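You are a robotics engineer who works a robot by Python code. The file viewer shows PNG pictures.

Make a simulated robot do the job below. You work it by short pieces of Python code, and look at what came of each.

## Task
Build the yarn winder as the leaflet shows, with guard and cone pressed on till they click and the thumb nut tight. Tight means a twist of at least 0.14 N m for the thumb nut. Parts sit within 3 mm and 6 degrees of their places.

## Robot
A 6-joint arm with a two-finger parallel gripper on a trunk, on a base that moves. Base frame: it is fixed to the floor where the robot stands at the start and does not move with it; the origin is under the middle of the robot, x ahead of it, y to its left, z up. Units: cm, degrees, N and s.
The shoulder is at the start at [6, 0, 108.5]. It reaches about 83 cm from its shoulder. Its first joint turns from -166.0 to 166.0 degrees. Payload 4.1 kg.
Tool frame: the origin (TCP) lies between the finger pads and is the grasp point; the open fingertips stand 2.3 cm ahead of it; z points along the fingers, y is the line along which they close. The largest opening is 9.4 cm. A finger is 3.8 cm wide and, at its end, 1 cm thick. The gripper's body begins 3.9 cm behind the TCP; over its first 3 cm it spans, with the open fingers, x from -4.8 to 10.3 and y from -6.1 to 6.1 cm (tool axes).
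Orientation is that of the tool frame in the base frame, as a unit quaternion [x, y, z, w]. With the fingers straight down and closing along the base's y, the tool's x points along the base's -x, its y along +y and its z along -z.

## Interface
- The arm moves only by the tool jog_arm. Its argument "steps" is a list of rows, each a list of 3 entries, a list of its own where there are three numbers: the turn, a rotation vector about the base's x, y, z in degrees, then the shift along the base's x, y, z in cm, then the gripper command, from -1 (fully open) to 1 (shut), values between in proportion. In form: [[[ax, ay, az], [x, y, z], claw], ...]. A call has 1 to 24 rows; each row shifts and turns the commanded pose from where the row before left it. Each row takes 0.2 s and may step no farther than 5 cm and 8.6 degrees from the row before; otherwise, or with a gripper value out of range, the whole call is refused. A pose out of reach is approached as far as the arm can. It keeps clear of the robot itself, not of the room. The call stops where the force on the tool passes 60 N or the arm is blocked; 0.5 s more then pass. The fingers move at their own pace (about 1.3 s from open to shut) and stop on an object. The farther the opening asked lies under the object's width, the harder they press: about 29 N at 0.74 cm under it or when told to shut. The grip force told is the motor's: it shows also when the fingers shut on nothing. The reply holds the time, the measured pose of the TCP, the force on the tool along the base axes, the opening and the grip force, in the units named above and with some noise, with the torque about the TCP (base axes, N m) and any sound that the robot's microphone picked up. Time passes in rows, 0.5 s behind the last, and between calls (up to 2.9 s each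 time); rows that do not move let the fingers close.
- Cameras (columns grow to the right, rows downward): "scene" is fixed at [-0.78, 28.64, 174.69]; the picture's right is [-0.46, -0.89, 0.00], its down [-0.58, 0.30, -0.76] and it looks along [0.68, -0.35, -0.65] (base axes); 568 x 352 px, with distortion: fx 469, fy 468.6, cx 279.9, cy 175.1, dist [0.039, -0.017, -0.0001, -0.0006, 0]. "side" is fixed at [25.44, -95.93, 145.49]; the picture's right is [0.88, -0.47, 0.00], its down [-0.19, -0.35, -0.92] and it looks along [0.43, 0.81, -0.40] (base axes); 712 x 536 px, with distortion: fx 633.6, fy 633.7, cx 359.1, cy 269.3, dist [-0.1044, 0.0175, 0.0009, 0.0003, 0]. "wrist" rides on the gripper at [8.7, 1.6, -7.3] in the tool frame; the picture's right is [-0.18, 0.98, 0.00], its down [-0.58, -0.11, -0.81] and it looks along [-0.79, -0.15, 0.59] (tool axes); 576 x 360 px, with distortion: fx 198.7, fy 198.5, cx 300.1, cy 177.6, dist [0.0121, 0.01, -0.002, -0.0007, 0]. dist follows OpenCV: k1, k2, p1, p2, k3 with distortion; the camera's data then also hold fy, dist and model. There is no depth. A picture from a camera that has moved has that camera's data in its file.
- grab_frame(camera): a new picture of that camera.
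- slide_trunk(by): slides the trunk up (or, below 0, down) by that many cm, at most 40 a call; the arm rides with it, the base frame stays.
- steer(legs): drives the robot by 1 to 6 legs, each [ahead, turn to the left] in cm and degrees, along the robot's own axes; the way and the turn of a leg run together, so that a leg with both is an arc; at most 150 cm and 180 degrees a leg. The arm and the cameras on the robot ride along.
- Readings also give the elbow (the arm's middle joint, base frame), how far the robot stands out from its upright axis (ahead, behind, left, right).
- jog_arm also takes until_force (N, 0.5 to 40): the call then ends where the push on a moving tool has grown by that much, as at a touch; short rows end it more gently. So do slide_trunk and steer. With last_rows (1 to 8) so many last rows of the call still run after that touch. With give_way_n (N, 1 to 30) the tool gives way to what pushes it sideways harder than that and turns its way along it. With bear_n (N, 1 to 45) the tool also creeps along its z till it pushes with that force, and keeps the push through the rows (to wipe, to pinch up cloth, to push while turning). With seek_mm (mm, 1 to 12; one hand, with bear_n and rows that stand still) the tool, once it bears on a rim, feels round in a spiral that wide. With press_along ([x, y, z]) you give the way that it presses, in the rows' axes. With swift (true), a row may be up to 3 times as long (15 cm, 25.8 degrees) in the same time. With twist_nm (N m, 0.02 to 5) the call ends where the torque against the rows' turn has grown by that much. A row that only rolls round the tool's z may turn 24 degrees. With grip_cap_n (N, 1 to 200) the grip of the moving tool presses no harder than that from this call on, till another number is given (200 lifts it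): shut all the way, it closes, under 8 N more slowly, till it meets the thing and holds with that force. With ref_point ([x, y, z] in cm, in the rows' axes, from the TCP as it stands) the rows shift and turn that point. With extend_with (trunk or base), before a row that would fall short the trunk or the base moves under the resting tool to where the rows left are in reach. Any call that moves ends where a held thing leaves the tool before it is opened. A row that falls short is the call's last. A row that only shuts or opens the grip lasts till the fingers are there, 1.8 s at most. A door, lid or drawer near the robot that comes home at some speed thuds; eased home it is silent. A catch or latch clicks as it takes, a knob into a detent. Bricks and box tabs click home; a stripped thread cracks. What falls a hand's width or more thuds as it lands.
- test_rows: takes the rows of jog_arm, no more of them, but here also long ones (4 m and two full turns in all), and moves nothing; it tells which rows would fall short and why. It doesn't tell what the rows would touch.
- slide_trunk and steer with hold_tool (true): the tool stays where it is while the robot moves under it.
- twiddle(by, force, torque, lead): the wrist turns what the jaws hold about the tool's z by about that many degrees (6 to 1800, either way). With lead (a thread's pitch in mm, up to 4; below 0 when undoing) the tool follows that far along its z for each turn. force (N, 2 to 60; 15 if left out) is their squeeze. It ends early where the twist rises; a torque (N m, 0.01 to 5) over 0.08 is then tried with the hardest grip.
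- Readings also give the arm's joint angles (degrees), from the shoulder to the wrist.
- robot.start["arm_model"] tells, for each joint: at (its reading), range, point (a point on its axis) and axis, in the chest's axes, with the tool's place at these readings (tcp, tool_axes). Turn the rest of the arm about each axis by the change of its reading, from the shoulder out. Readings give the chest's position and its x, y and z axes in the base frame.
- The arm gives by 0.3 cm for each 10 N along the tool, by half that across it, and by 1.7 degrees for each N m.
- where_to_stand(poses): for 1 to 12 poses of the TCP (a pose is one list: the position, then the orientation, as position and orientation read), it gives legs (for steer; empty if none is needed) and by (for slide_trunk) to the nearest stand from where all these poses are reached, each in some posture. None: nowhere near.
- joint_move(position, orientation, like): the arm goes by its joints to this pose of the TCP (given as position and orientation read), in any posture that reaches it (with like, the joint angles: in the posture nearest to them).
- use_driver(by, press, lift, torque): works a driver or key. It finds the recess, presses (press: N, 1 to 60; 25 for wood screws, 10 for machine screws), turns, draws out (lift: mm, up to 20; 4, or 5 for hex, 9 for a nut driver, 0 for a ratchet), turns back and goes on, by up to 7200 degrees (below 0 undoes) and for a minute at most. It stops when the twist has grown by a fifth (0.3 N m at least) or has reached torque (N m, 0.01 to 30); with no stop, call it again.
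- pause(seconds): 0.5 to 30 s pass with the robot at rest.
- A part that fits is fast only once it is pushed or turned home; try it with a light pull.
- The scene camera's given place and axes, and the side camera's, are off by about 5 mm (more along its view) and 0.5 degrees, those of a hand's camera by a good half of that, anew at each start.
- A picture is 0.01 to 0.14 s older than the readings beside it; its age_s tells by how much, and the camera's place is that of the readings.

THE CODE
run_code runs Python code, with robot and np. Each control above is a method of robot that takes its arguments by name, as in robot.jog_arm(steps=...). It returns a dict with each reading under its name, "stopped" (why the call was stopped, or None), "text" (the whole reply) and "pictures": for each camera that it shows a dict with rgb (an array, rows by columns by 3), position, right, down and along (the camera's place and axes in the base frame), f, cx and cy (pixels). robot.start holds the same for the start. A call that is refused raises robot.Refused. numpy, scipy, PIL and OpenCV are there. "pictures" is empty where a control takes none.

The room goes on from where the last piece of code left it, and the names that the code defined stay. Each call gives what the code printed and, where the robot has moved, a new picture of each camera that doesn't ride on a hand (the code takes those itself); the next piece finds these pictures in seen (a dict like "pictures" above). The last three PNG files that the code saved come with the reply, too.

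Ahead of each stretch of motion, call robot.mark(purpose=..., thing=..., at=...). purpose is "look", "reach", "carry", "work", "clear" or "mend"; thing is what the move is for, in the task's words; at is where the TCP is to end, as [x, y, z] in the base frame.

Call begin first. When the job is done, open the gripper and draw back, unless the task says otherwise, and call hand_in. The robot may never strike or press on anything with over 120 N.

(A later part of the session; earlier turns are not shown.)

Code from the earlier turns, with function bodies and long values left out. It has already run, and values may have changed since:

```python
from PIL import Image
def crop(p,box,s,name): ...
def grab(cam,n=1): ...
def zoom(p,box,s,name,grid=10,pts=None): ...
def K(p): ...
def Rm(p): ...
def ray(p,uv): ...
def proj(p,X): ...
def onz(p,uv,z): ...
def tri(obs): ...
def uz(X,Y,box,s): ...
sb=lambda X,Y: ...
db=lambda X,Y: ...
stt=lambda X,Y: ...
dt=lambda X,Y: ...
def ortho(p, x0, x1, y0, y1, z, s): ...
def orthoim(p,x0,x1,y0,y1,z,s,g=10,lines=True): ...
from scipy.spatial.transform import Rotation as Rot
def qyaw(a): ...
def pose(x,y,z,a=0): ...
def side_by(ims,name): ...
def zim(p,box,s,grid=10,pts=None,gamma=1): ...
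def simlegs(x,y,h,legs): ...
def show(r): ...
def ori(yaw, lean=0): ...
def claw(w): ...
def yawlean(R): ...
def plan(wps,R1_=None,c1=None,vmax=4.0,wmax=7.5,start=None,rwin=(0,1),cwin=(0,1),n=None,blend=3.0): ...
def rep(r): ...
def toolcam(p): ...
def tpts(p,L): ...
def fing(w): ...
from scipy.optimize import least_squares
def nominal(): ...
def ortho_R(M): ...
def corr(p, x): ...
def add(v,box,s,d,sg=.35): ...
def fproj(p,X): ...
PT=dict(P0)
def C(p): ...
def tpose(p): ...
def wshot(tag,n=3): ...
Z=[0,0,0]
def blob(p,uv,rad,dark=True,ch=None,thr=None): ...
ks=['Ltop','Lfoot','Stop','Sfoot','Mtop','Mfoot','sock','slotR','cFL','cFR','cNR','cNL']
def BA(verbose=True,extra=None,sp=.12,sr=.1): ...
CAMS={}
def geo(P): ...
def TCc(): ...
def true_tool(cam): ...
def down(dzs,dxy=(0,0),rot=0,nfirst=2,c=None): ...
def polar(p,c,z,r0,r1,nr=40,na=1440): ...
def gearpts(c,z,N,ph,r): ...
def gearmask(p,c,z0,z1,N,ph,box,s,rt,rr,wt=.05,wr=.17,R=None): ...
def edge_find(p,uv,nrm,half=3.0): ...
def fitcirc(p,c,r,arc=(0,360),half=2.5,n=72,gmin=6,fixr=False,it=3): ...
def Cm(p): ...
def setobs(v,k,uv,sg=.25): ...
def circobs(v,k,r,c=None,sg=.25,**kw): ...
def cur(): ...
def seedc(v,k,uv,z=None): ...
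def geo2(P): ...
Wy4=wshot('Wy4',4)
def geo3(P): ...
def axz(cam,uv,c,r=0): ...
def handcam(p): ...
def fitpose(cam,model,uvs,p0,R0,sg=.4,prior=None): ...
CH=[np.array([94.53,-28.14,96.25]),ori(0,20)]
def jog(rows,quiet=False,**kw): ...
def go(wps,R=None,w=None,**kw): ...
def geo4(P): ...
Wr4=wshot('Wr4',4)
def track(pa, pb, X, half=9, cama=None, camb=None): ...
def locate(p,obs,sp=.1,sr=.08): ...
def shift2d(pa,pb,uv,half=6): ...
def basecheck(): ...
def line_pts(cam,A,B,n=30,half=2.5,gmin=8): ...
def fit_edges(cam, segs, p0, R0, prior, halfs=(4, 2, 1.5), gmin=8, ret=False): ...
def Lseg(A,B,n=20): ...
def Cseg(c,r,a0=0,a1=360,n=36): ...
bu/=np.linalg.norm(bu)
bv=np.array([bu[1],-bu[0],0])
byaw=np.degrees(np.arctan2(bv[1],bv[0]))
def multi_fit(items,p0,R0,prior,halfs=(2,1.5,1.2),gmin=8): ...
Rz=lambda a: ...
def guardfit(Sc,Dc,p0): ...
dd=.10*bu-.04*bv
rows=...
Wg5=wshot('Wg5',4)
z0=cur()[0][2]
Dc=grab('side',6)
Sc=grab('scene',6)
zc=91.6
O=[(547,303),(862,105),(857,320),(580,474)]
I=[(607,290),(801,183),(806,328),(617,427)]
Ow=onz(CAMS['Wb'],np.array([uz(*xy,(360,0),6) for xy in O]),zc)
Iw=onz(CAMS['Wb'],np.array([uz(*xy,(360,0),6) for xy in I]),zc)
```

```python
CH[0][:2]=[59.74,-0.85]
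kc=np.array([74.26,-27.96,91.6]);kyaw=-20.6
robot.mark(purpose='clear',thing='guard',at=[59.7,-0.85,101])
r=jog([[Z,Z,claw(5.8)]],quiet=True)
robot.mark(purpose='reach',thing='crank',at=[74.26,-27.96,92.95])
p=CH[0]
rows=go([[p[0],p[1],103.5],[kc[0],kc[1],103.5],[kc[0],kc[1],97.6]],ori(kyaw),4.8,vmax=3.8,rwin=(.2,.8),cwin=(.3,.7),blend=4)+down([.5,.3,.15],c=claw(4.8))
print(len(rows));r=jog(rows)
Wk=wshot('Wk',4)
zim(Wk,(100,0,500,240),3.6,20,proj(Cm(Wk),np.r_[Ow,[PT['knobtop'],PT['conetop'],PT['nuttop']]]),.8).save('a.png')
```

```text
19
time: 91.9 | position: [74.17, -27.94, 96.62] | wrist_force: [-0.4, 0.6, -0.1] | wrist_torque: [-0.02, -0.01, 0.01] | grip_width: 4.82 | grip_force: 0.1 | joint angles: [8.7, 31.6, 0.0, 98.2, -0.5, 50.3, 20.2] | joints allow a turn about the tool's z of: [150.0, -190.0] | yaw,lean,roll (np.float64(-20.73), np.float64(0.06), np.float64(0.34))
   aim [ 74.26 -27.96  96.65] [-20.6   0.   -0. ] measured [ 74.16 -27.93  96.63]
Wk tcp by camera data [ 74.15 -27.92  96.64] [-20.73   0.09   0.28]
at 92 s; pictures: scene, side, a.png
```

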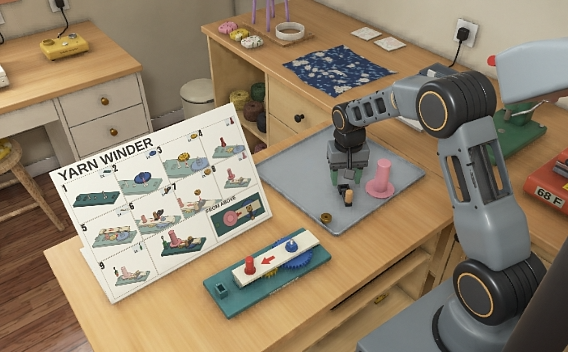

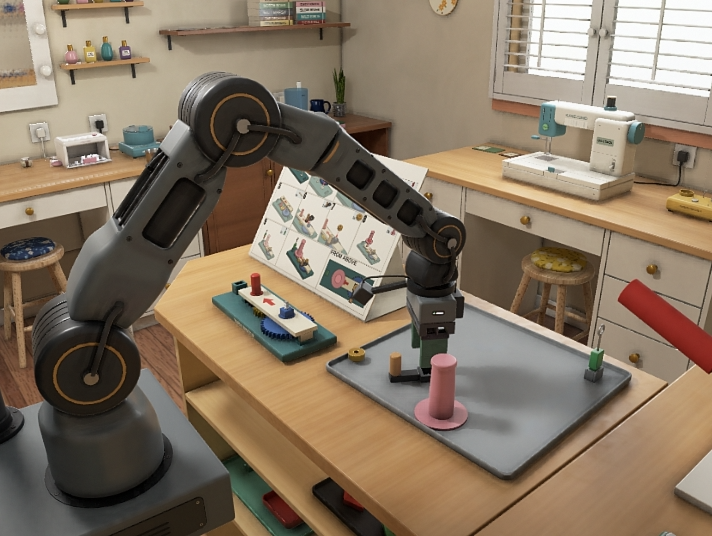

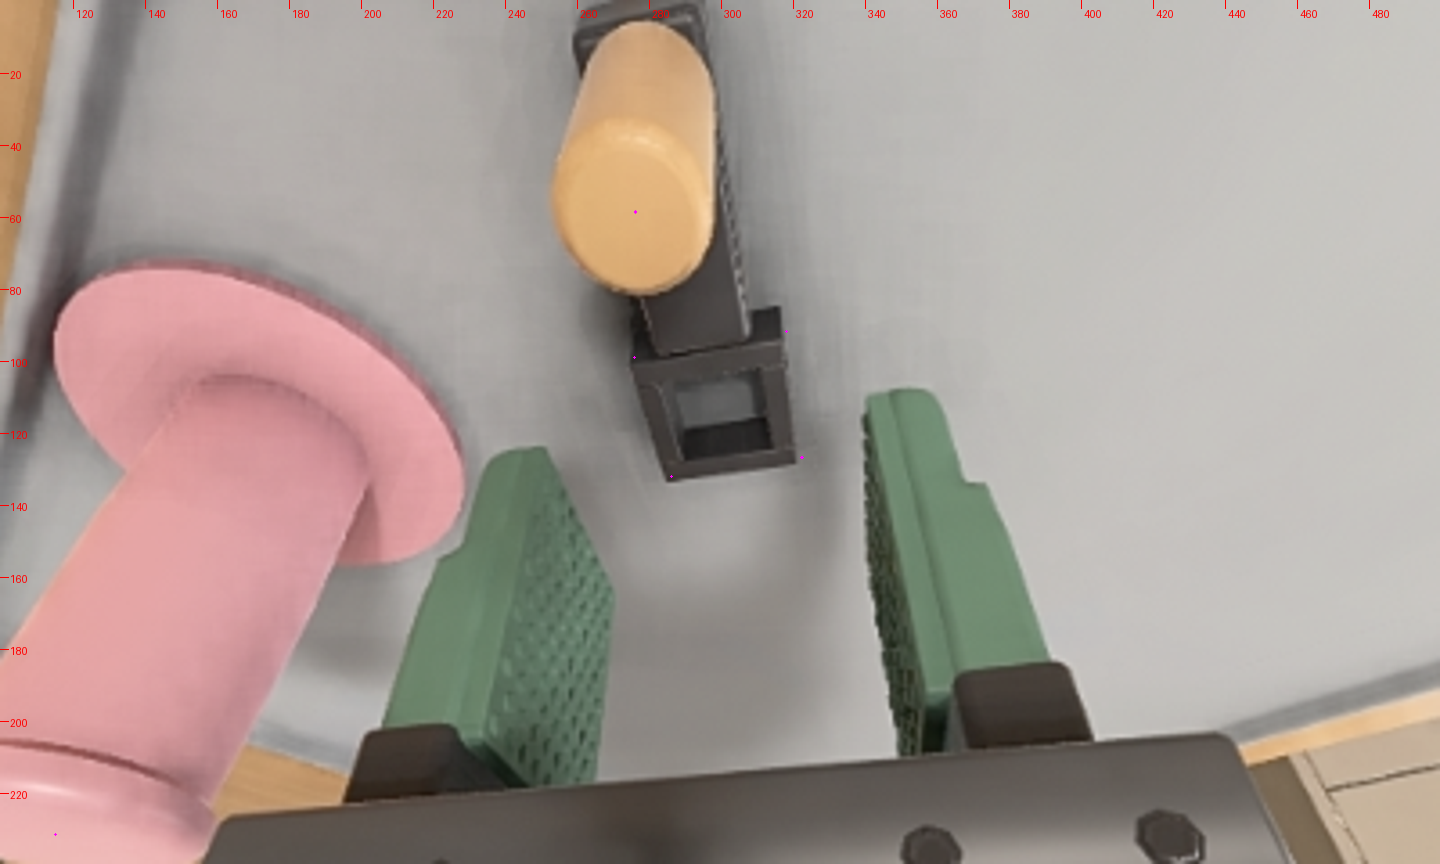

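```python
rows=go([[74.38,-28.05,95],[74.38,-28.05,92.97]],ori(kyaw),4.2,vmax=1.1,cwin=(0,.6))
r=jog(rows+[[Z,Z,claw(4.2)],[Z,Z,1.0]])
Wk2=wshot('Wk2',6)
zim(Wk2,(220,30,380,200),6,10,None,.55).save('a.png')
```

```text
time: 94.1 | position: [74.2, -28.04, 92.95] | wrist_force: [-0.3, -1.0, 1.2] | mean force: [-0.05, -0.28, 0.04] | wrist_torque: [-0.02, 0.06, 0.02] | grip_width: 2.8 | grip_force: 29.1 | joint angles: [8.8, 35.8, 0.0, 98.8, -0.5, 45.8, 20.2] | joints allow a turn about the tool's z of: [150.0, -190.0] | yaw,lean,roll (np.float64(-20.73), np.float64(-0.03), np.float64(0.47))
   aim [ 74.38 -28.05  92.97] [-20.6  -0.    0. ] measured [ 74.24 -27.97  93.  ]
Wk2 tcp by camera data [ 74.28 -27.9   93.05] [-20.74  -0.07   0.39]
at 94 s; pictures: scene, side, a.png
```

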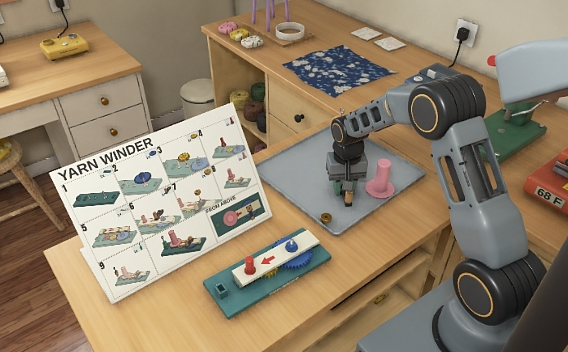

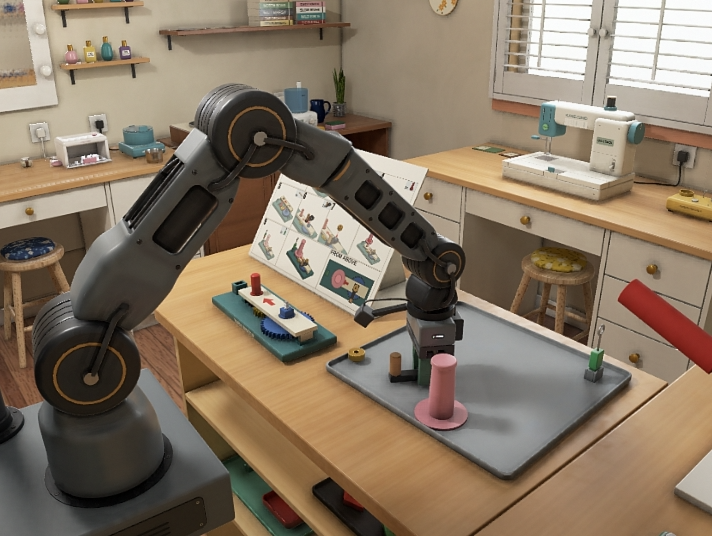

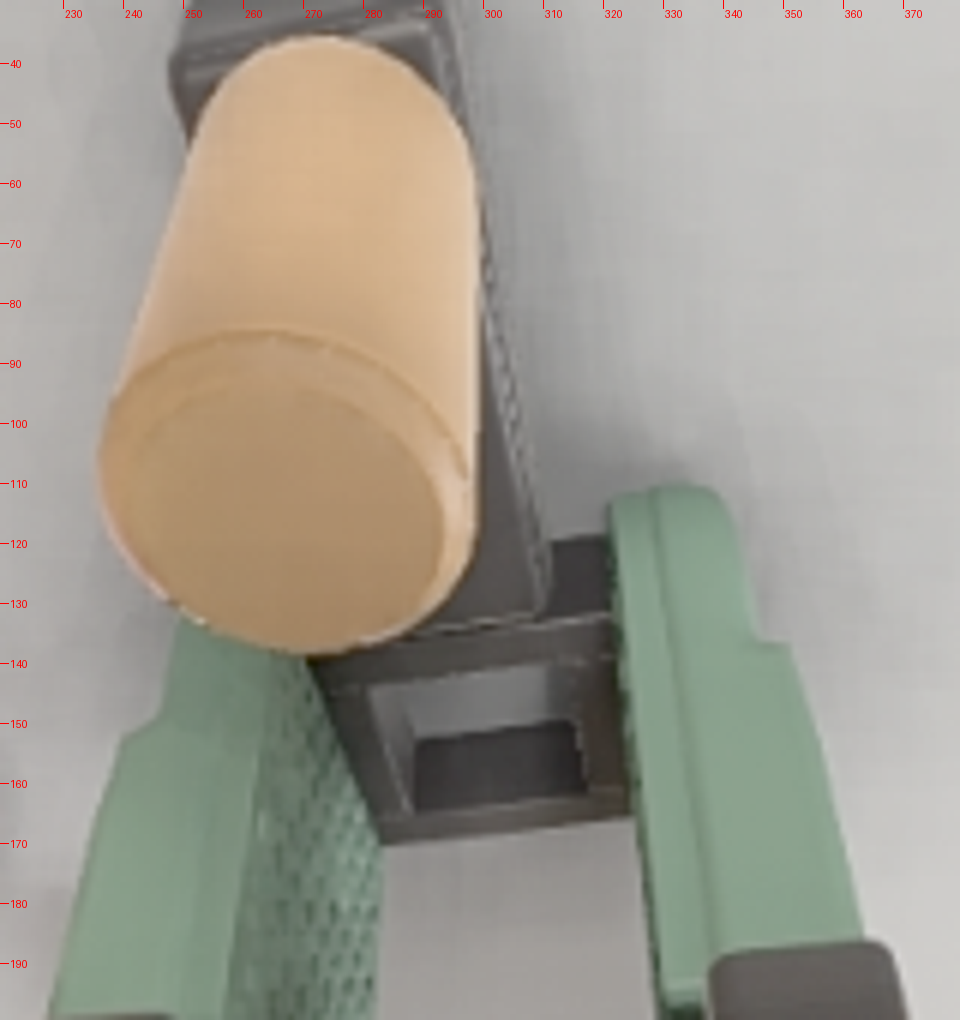

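```python
hc=handcam(Wk2)
Ik=onz(hc,np.array([uz(*xy,(220,30),6) for xy in[(368,686),(565,660),(589,790),(404,815),(382,845),(635,815),(440,634),(608,615)]]),1.4);print(Ik,Ik[:4].mean(0))
ksegs=[Lseg([.95,-.8,0],[.95,.7,0],12),Lseg([-.95,-.8,0],[-.95,.8,0],12),Lseg([-1.4,-1.2,0],[-1.4,1.2,0],14),Lseg([1.4,0,0],[1.4,1.2,0],8),Lseg([-.8,-.95,0],[.8,-.95,0],10),Lseg([-.8,.95,0],[0,.95,0],6)]
pk,Rk,q=fit_edges(hc,ksegs,np.r_[Ik[:4].mean(0)[:2],1.4],Rot.identity(),[.1,.03,.05,.3,.3,.5],halfs=(1.5,1.2),gmin=3)
# blue square's angle, from its far top edge in the last guard picture
cam=Cm(Wg5);E=onz(cam,np.array([uz(*xy,(100,0),3.6) for xy in[(725,757),(808,751),(708,708),(800,701)]]),95.7)-PT['Lfoot'];print(E@bu,E@bv)
Rp=ori(byaw);tgt=np.r_[PT['Lfoot'][:2],97.3]-Rp.apply(pk);print(tgt)
robot.mark(purpose='carry',thing='crank',at=[float(tgt[0]),float(tgt[1]),97.0])
rows=go([[CH[0][0],CH[0][1],102],[tgt[0],tgt[1],102.5],tgt+[0,0,1.3]],Rp,vmax=3.4,rwin=(.3,.85),blend=3)+down([.45,.35,.25,.15,.1])
print(len(rows));r=jog(rows)
Wk3=wshot('Wk3',6);Dc=grab('side',6);Sc=grab('scene',6)
zim(Wk3,(130,0,576,240),3.3,20,proj(Cm(Wk3),[PT[k] for k in ks+['redin']]),.8).save('a.png')
zim(Wk3,(260,110,340,190),12,10,proj(Cm(Wk3),[PT[k] for k in ks]),.55).save('b.png')
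```

```text
[[ 0.73 -0.97  1.4 ]
 [ 0.72  0.91  1.4 ]
 [-1.17  0.93  1.4 ]
 [-1.21 -1.09  1.4 ]
 [-1.68 -1.45  1.4 ]
 [-1.67  1.37  1.4 ]
 [ 1.24 -0.16  1.4 ]
 [ 1.18  1.36  1.4 ]] [-0.23 -0.05  1.4 ]
fit [-0.216, -0.053, 1.37, 0.017, -1.957, -0.396] sd [0.05 0.01 0.04 0.28 0.42 0.46] n 62 med px 0.21161428571797228
[-1.   -1.06  1.04  0.96] [-0.79  0.95 -0.73  0.98]
[60.12 -4.82 98.67]
20
time: 98.3 | position: [60.07, -4.92, 98.75] | wrist_force: [0.3, -0.6, 0.4] | wrist_torque: [0.04, 0.0, 0.05] | grip_width: 2.8 | grip_force: 28.7 | joint angles: [-25.8, 18.2, 0.0, 115.3, -0.4, 46.7, 25.6] | joints allow a turn about the tool's z of: [140.0, -190.0] | yaw,lean,roll (np.float64(8.26), np.float64(-0.02), np.float64(0.23))
   aim [60.12 -4.82 98.67] [ 8.58  0.   -0.  ] measured [59.99 -4.89 98.81]
Wk3 tcp by camera data [59.9  -4.85 98.88] [8.34 0.11 0.29]
at 98 s; pictures: scene, side, a.png, b.png
```

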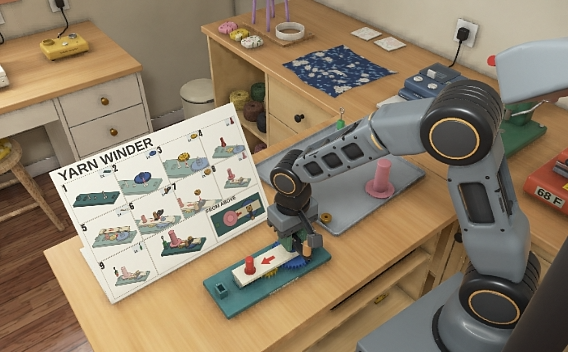

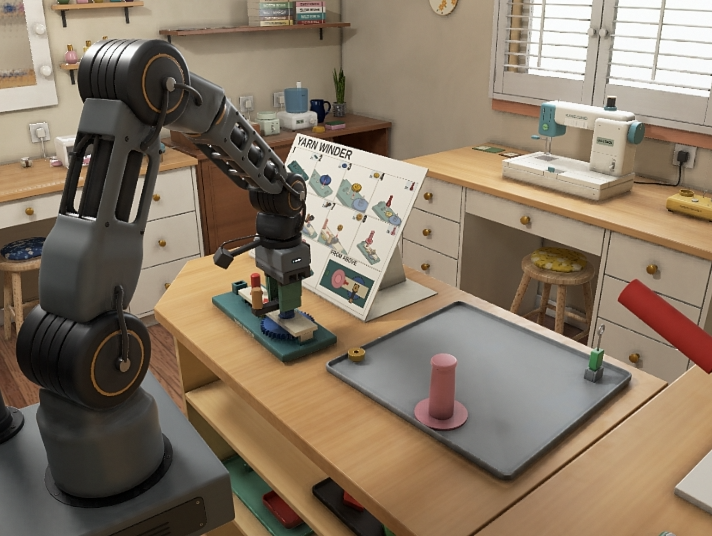

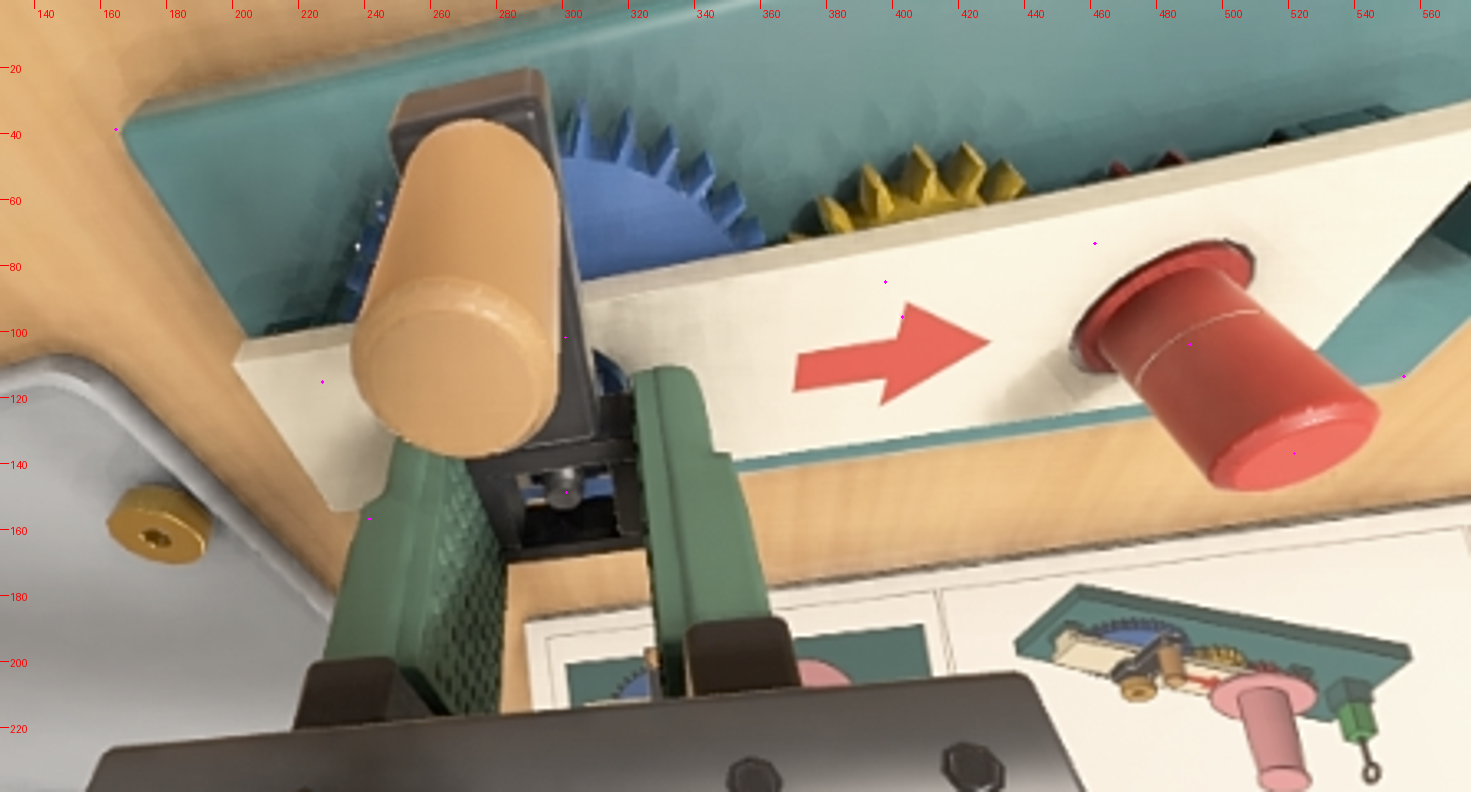

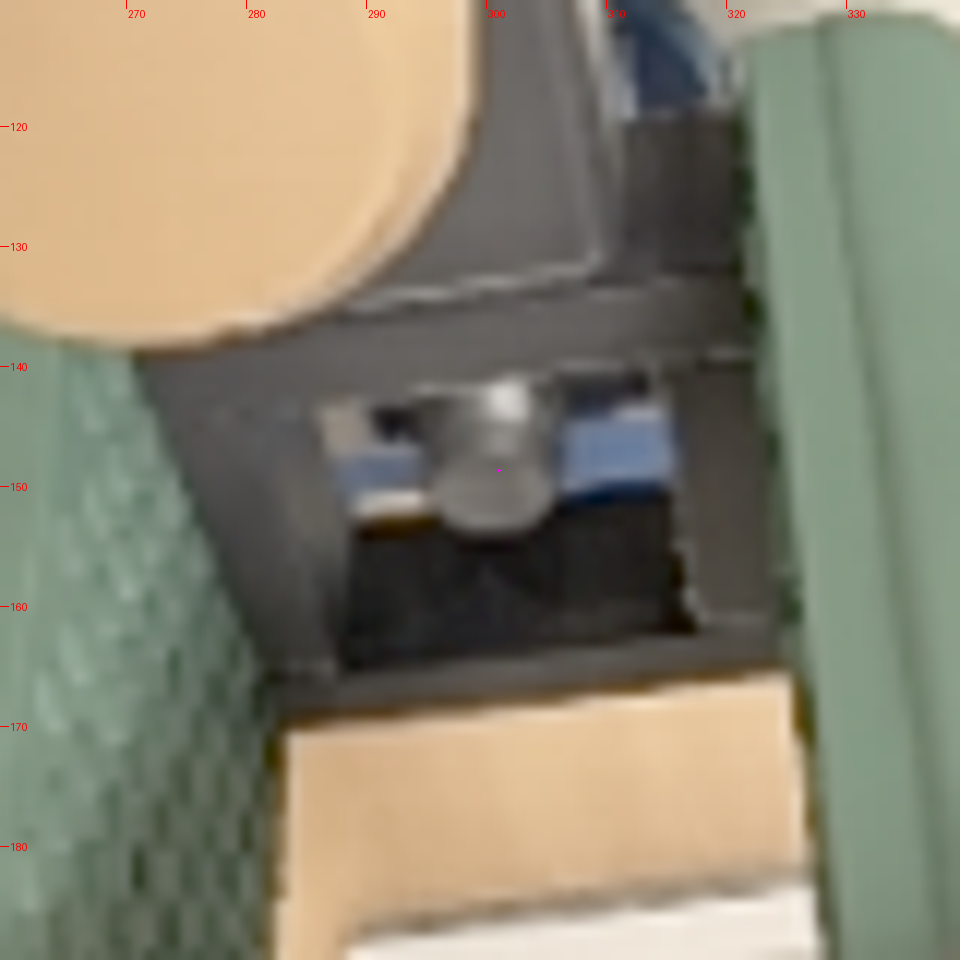

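```python
def base_fit(p,segs,pts=(),halfs=(3,1.5,1.2),gmin=8):
    # camera pose from edges fixed to the winder (frame: origin on the long post, x along the posts, z = world height)
    c0=Cm(p);Rb=Rz(byaw+90);o=np.r_[PT['Lfoot'][:2],0]
    X=o+Rb.apply(np.vstack([s[0] for s in segs]));Tn=Rb.apply(np.vstack([s[1] for s in segs]));x=np.zeros(6)
    for half in halfs:
        cam=corr(c0,x);uv=fproj(cam,X);d=fproj(cam,X+.01*Tn)-uv;nr=np.c_[d[:,1],-d[:,0]];nr/=np.linalg.norm(nr,axis=1)[:,None]
        q,g,ok=edge_find(cam,uv,nr,half);ok&=(g>gmin)&(uv[:,1]>2)&(uv[:,0]>2)&(uv[:,0]<573)
        def f(x):
            cam=corr(c0,x)
            return np.r_[((fproj(cam,X)-q)*nr).sum(1)[ok]/.8,np.ravel([(fproj(cam,P)[0]-u)/s for P,u,s in pts]),x/np.array([.12]*3+[.08]*3)]
        s=least_squares(f,x,loss='cauchy',f_scale=1.5);x=s.x
    cam=corr(c0,x);CAMS[p['tag']]=cam
    print('shift',x[:3]@Rm(c0),'rot',x[3:],'n',ok.sum(),'med px %.2f'%(np.median(np.abs(s.fun))*.8),[np.round(fproj(cam,P)[0]-u,2) for P,u,s in pts])
    return cam,q[ok]
zG=94.39
bsegs=[Lseg([3,-2.2,zG],[8,-2.2,zG],15),Lseg([1.5,2.2,zG],[13.5,2.2,zG],25),Lseg([-6.35,-1.8,zG],[-6.35,1.8,zG],8),Lseg([14.35,-1,zG],[14.35,1.8,zG],8),Cseg([11,0,97.99],.88,-140,40,14)]
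cam,q=base_fit(Wk3,bsegs,[(PT['Ltop'],uz(493,493,(260,110),12),.3),(PT['nuttop'],uz(156,537,(130,0),3.3),.5)])
t,R=true_tool(cam);c=t+R.apply(pk+[0,0,1.1]);print(t,yawlean(R),'ring bottom',c,'post',PT['Ltop'])
tips=[(582,100),(627,110),(669,126),(707,152),(735,181)]
X=onz(cam,np.array([uz(*xy,(130,0),3.3) for xy in tips]),92.0)-PT['Lfoot'];print(np.linalg.norm(X[:,:2],axis=1),(np.degrees(np.arctan2(X[:,1],X[:,0]))-byaw)%10)
zim(Wk3,(130,0,576,240),3.3,20,q,.8).save('a.png')
```

```text
shift [-0.05  0.02  0.01] rot [ 0.03  0.03 -0.03] n 57 med px 0.23 [array([ 0.19, -1.3 ]), array([ 0.66, -0.04])]
[59.93 -4.87 98.82] (np.float64(8.38), np.float64(0.08), np.float64(0.29)) ring bottom [60.16 -4.9  96.35] post [60.34 -4.83 96.93]
[4.64 4.62 4.64 4.64 4.66] [5.74 5.73 5.73 5.12 5.41]
at 98 s; pictures: a.png
```

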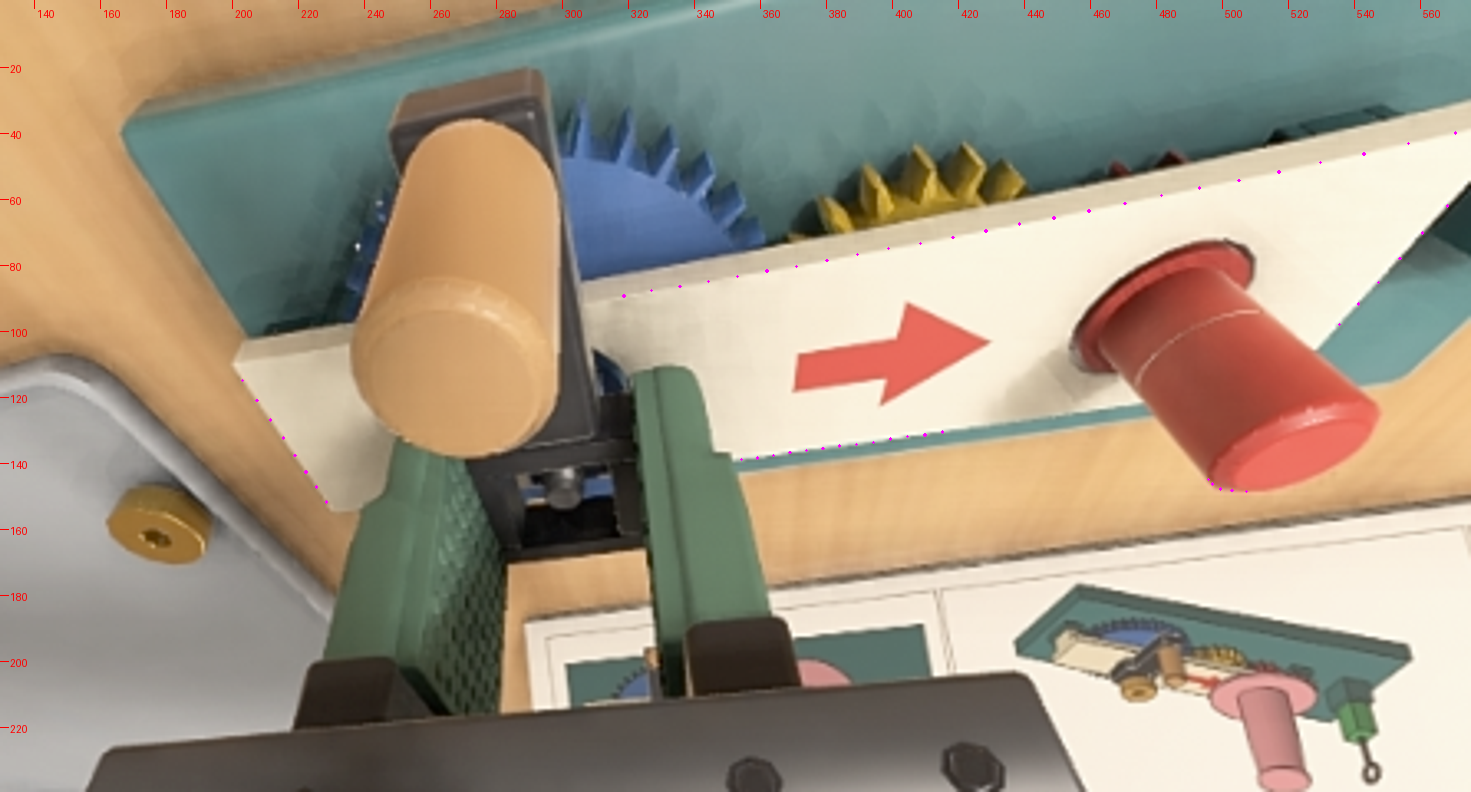

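```python
rows=down([.08,.1,.12,.12,.12,.12,.15,.2,.2,.2,.2,.2,.15,.12,.1,.1,.1],(.16,.07),rot=.4)
print(sum(x[1][2] for x in rows))
r=jog(rows,until_force=5)
Wk4=wshot('Wk4',6);Dc=grab('side',6)
zim(Wk4,(230,90,360,200),8,10,None,.55).save('a.png')
zim(Dc,(235,265,335,355),9,10).save('b.png')
```

```text
-2.38
time: 101.8 | position: [60.16, -4.94, 96.88] | wrist_force: [0.2, -0.1, -0.1] | wrist_torque: [-0.04, -0.03, -0.01] | grip_width: 2.8 | grip_force: 28.8 | joint angles: [-25.8, 20.7, 0.0, 115.5, -0.4, 44.0, 25.1] | joints allow a turn about the tool's z of: [140.0, -190.0] | stopped in row 15: the force on the tool changed by as much as was asked; the commanded pose now lies on the row's line, as far along as the tool got | yaw,lean,roll (np.float64(8.83), np.float64(-0.04), np.float64(0.46))
   aim [60.28 -4.75 96.92] [ 8.98  0.   -0.  ] measured [60.15 -4.85 96.92]
Wk4 tcp by camera data [60.14 -4.76 96.95] [8.92 0.07 0.34]
at 102 s; pictures: scene, side, a.png, b.png
```

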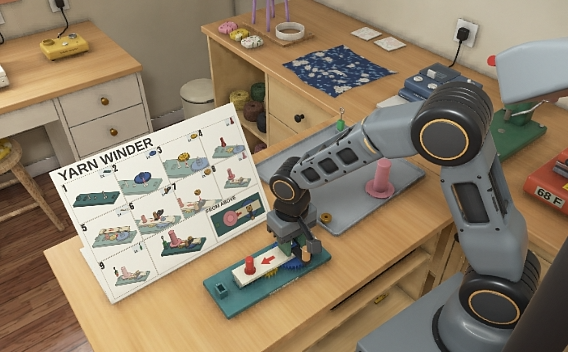

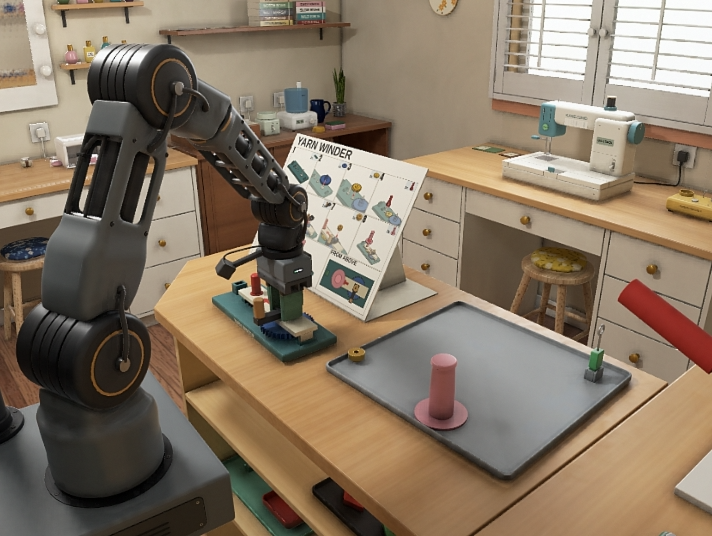

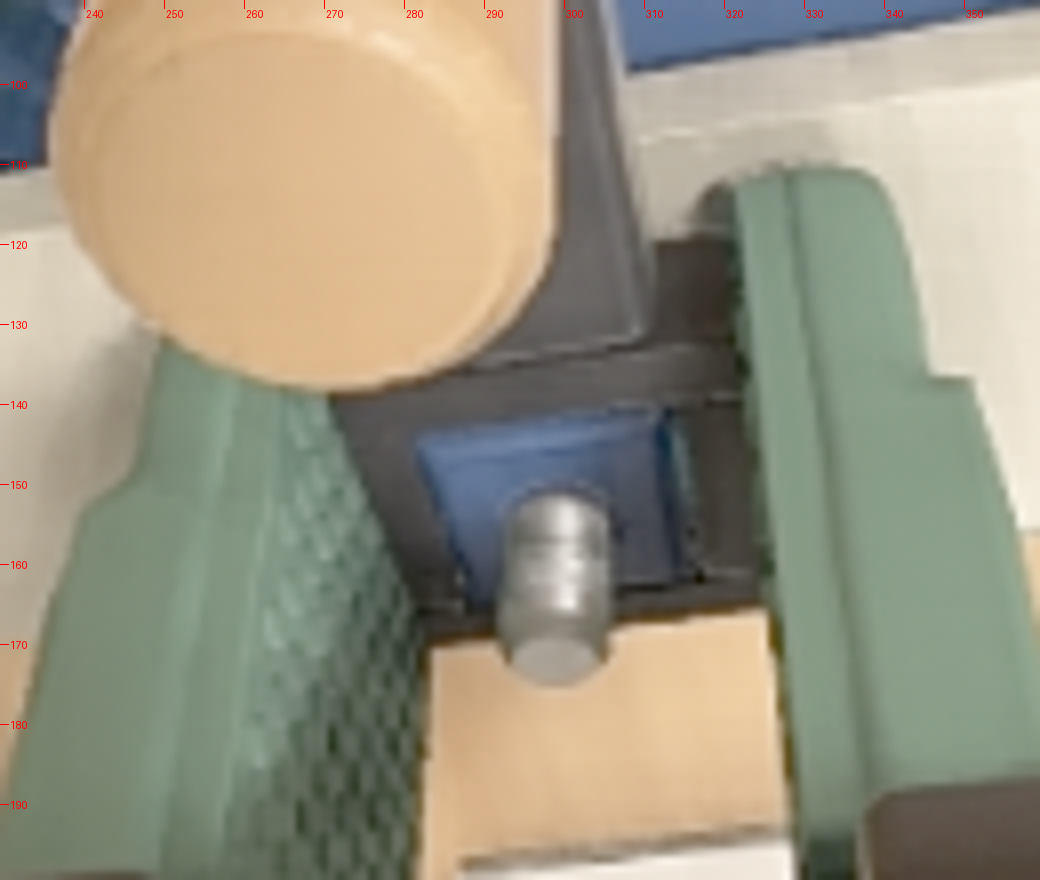

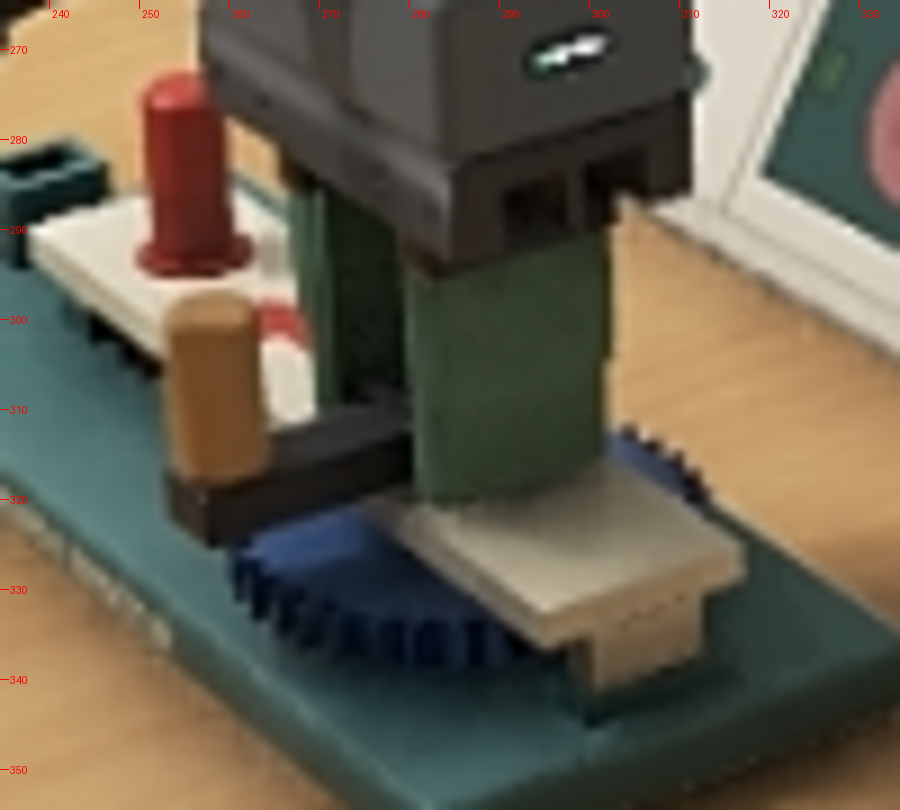

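```python
nt=PT['nuttop'];print(nt)
for v in('Wc3','Wk3','Wc'):
    f=fitcirc(CAMS[v],nt,1.5,half=2.5);print(v,f['c'],f['r'],f['rms'])
side_by([orthoim(CAMS['Wc3'],63,71,-22,-14,nt[2],60,1,False),orthoim(CAMS['Wc3'],63,71,-22,-14,91.2,60,1,False),orthoim(CAMS['Wc3'],63,71,-22,-14,90.5,60,1,False)],'a.png')
side_by([orthoim(CAMS['S'],63,71,-22,-14,91.2,60,1,False),orthoim(CAMS['D'],63,71,-22,-14,91.2,60,1,False),orthoim(CAMS['W1'],63,71,-22,-14,91.2,60,1,False)],'b.png')
side_by([zim(Wr4,(165,125,190,155),20,5,None,1),zim(Wy4,(160,15,235,95),9,10,None,1.5)],'c.png')
```

```text
[ 66.93 -18.    92.05]
Wc3 [ 66.86 -17.98  92.05] 1.366641224111823 0.1710020497996163
Wk3 [ 66.96 -18.05  92.05] 1.3851141179308168 0.12554601241829758
Wc [ 66.87 -17.97  92.05] 1.3685467426571405 0.1267065442054975
at 102 s; pictures: a.png, b.png, c.png
```

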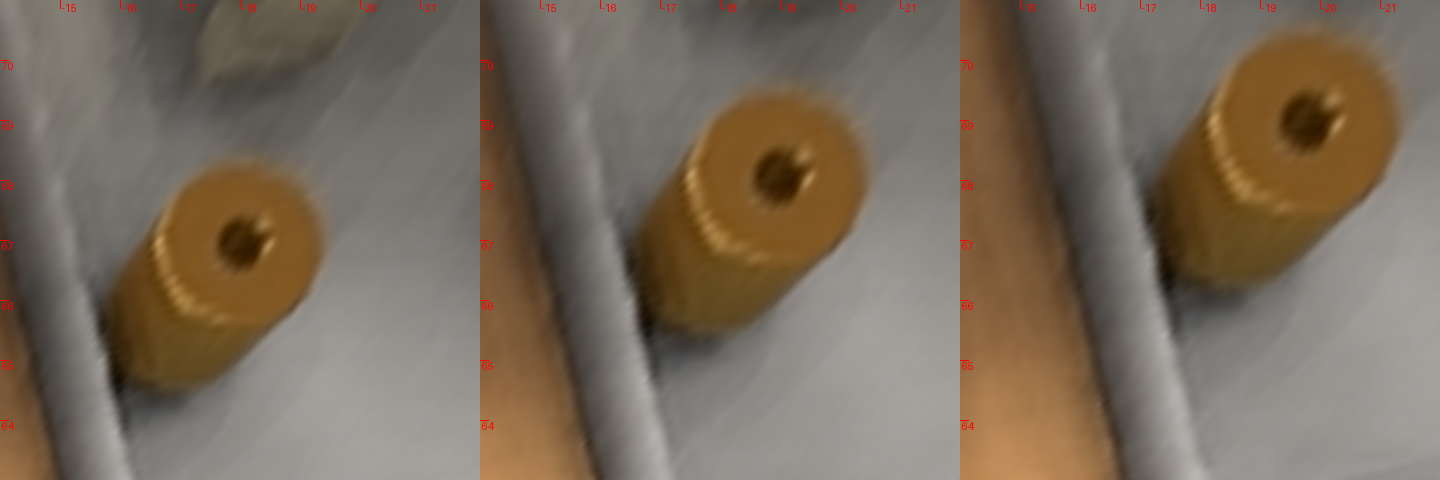

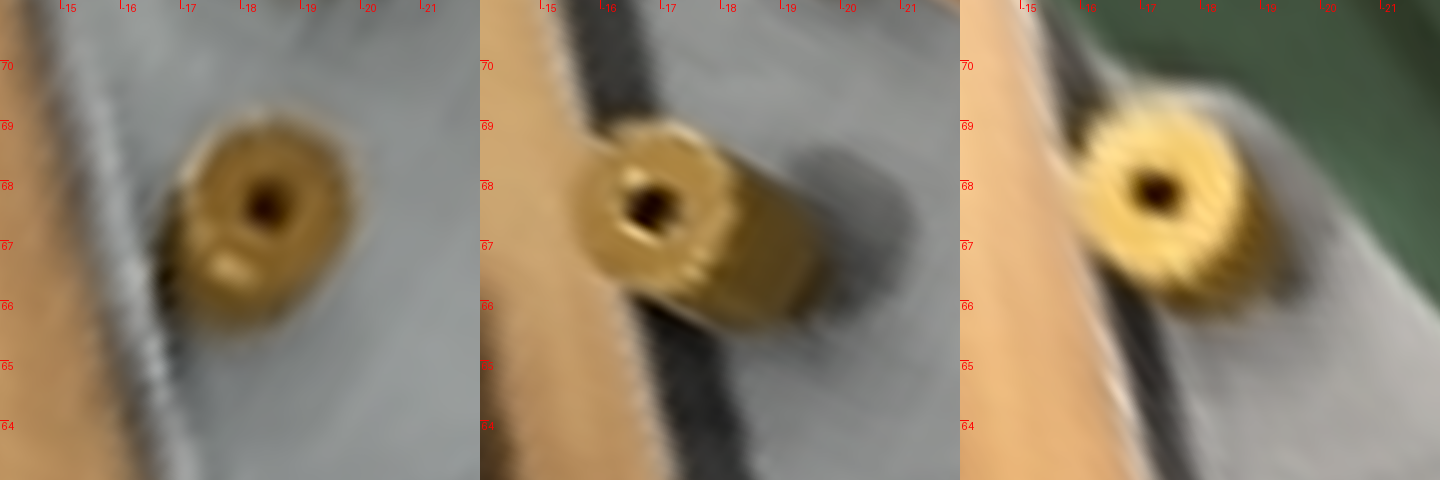

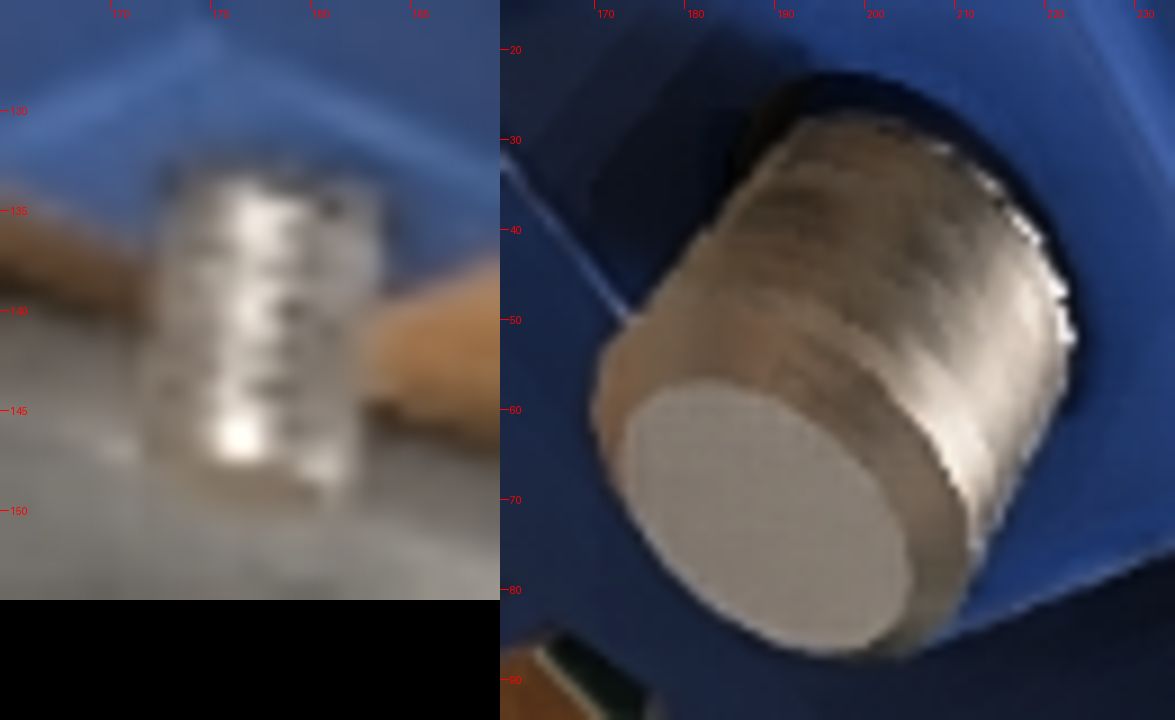

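```python
CH[0][:2]=[60.2,-4.8]
robot.mark(purpose='clear',thing='crank',at=[60.2,-4.8,102])
r=jog([[Z,Z,claw(4.0)]],quiet=True)
robot.mark(purpose='reach',thing='thumb nut',at=[66.92,-18.0,93.65])
p=CH[0]
rows=go([[p[0],p[1],103.5],[66.92,-18.0,103.5],[66.92,-18.0,97.3]],ori(103),4.6,vmax=3.5,wmax=8.4,rwin=(.24,1),cwin=(.4,.8),blend=3)+down([.5,.3,.15],c=claw(4.6))
print(len(rows))
pp,R=CH[0].copy(),CH[1]
for a,s,c in rows[:9]:
    pp=pp+s;R=Rot.from_rotvec(a,degrees=True)*R;print(pp,round(yawlean(R)[0]))
r=jog(rows)
Wn=wshot('Wn',6)
f=fitcirc(Cm(Wn),nt,1.37,half=3,arc=(20,190));print(f['c'],f['r'],f['rms'])
f2=fitcirc(Cm(Wn),f['c'],.38,half=2);print(f2['c'],f2['r'],f2['rms'])
zim(Wn,(200,30,420,220),5,20,np.r_[f['pts'],f2['pts']],.8).save('a.png')
```

```text
21
[60.2  -4.8  97.12] 9
[60.2  -4.8  97.75] 9
[60.2  -4.8  98.79] 9
[ 60.2   -4.8  100.25] 9
[ 60.33  -5.05 102.04] 10
[ 60.93  -6.23 103.28] 15
[ 61.77  -7.88 103.5 ] 22
[ 62.62  -9.56 103.5 ] 30
[ 63.47 -11.23 103.5 ] 39
time: 106.9 | position: [66.92, -18.04, 96.41] | wrist_force: [-0.1, 1.0, 0.0] | wrist_torque: [0.0, -0.03, 0.01] | grip_width: 4.62 | grip_force: 0.1 | joint angles: [-4.8, 22.6, 0.0, 113.5, 0.0, 43.8, -89.9] | joints allow a turn about the tool's z of: [260.0, -80.0] | yaw,lean,roll (np.float64(102.66), np.float64(-0.0), np.float64(-0.0))
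   aim [ 66.92 -18.    96.35] [103.  -0.   0.] measured [ 66.91 -18.1   96.38]
Wn tcp by camera data [ 66.9  -18.17  96.35] [102.55   0.01  -0.02]
[ 66.9  -18.1   92.05] 1.3643241401738984 0.18864281283084505
[ 66.89 -18.12  92.05] 0.4267040544066314 0.00644022978514901
at 107 s; pictures: scene, side, a.png
```

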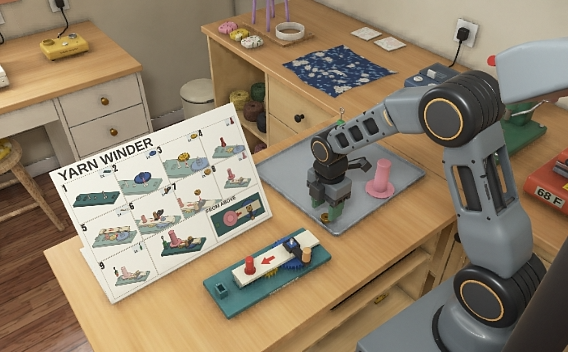

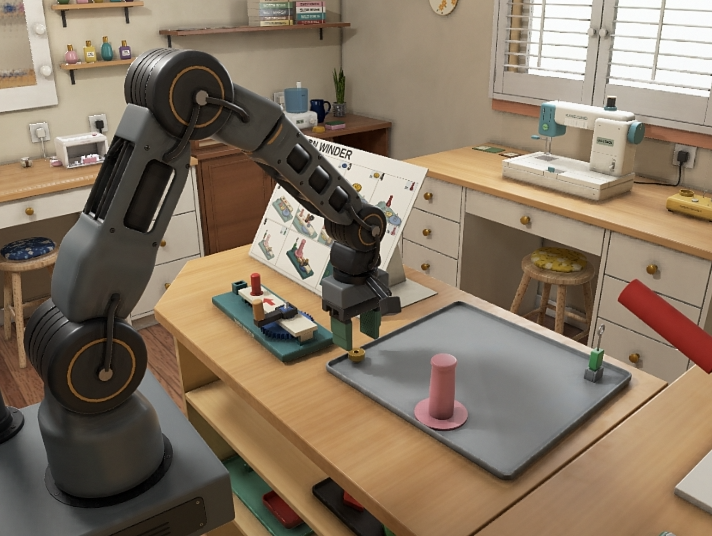

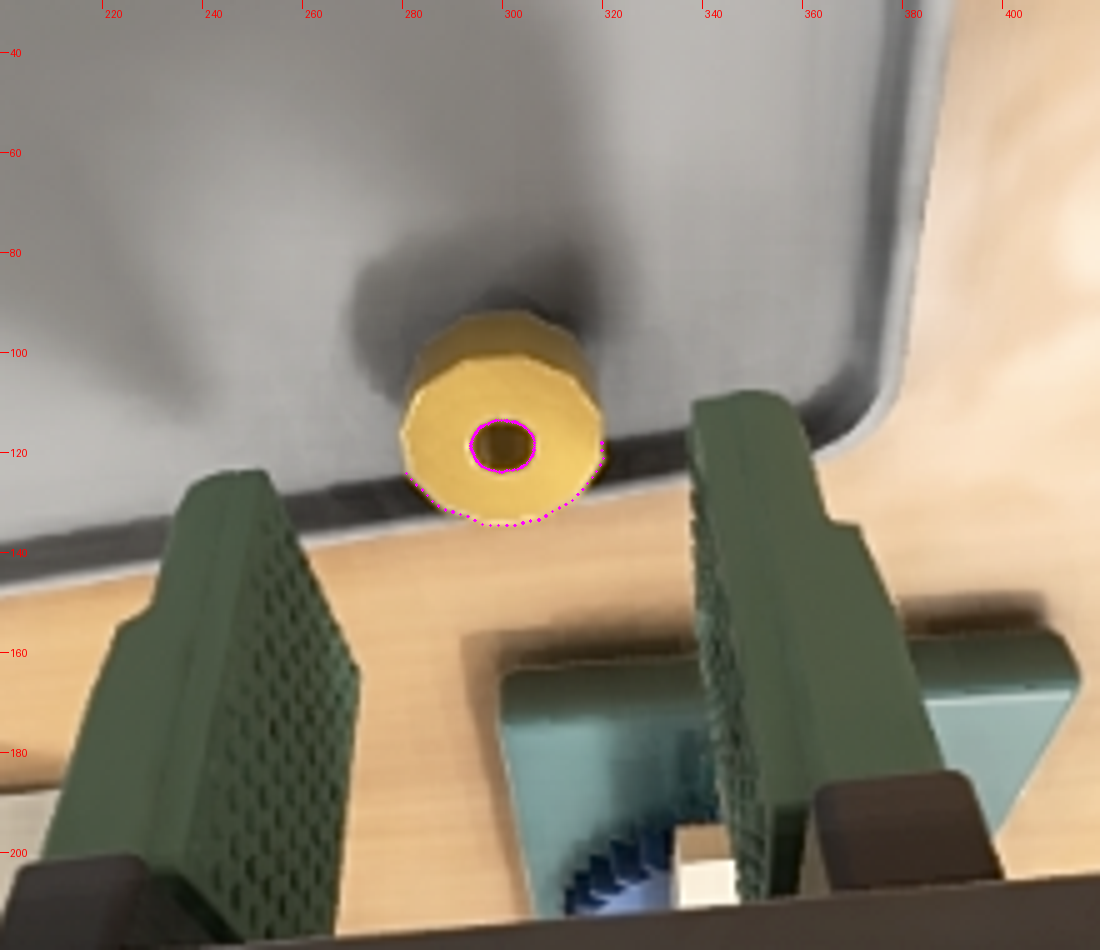

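```python
c=f2['c'];ff=fitcirc(Cm(Wn),c,1.37,half=2,n=240)
X=onz(Cm(Wn),ff['pts'],c[2])-c;a=np.arctan2(X[:,1],X[:,0]);rr=np.linalg.norm(X[:,:2],axis=1)
for N in(10,12,14,16):
    A=np.c_[np.ones_like(a),np.cos(a),np.sin(a),np.cos(2*a),np.sin(2*a),np.cos(N*a),np.sin(N*a)];w=np.linalg.lstsq(A,rr,rcond=None)[0];print(N,w[0],np.hypot(w[5],w[6]).round(3),np.degrees(np.arctan2(w[6],w[5]))/N%(360/N))
orthoim(Cm(Wn),64.5,69.5,-20.5,-15.5,c[2],120,1,False).save('a.png')
```

```text
10 1.3666405026336288 0.002 15.56819010842781
12 1.3666214597156034 0.018 22.408479266541963
14 1.3666549474295735 0.003 22.76680599757535
16 1.366638702930848 0.0 13.633936108721022
at 107 s; pictures: a.png
```

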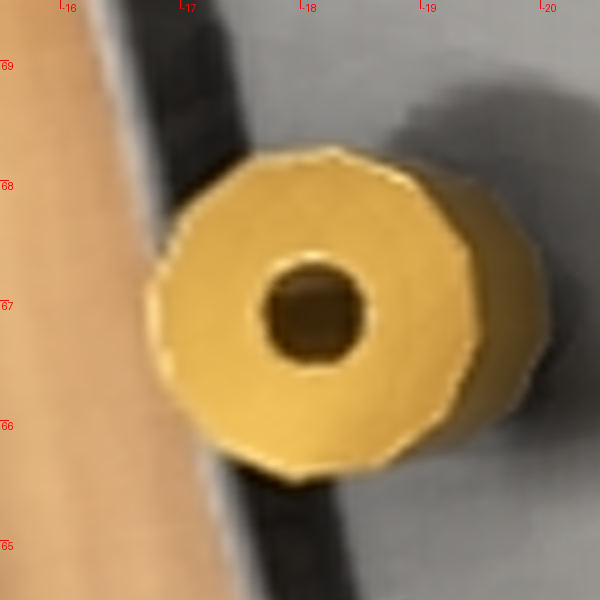

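```python
cam=Cm(Wn)
Image.fromarray(Wn['rgb'][100:160,195:380]).resize((185*8,60*8),Image.BICUBIC).save('a.png')
g=Wn['rgb'].astype(float).mean(2)
B=[];Tp=[]
for x in list(range(150,228,6))+list(range(256,280,4))+list(range(322,336,3)):
    y0=int(128+(268-x)*.118);col=g[y0-12:y0+14,x];d=np.diff(col);i=d.argmin();j=d.argmax()
    sub=lambda k:k+.5+(d[k-1]-d[k+1])/(2*(d[k-1]-2*d[k]+d[k+1]))
    if 0<i<len(d)-1 and 0<j<len(d)-1: B.append([x,y0-12+sub(i)]);Tp.append([x,y0-12+sub(j)])
Bw=onz(cam,np.array(B),90.5);k,b=np.polyfit(Bw[:,0],Bw[:,1],1);n=np.array([-k,1,0]);print(np.degrees(np.arctan(k)),(b+k*c[0]-c[1])/np.hypot(k,1))
d=ray(cam,np.array(Tp));tt=(b-cam['position']@n)/(d@n);print((cam['position']+d*tt[:,None])[:,2])
```

```text
13.736292952894093 1.4451936381448927
[91.54 91.52 91.51 91.52 91.54 91.53 91.51 91.52 91.5  91.15 91.46 91.5  91.51 91.49 91.5  91.51 91.49 91.48 91.46 91.47]
at 107 s; pictures: a.png
```

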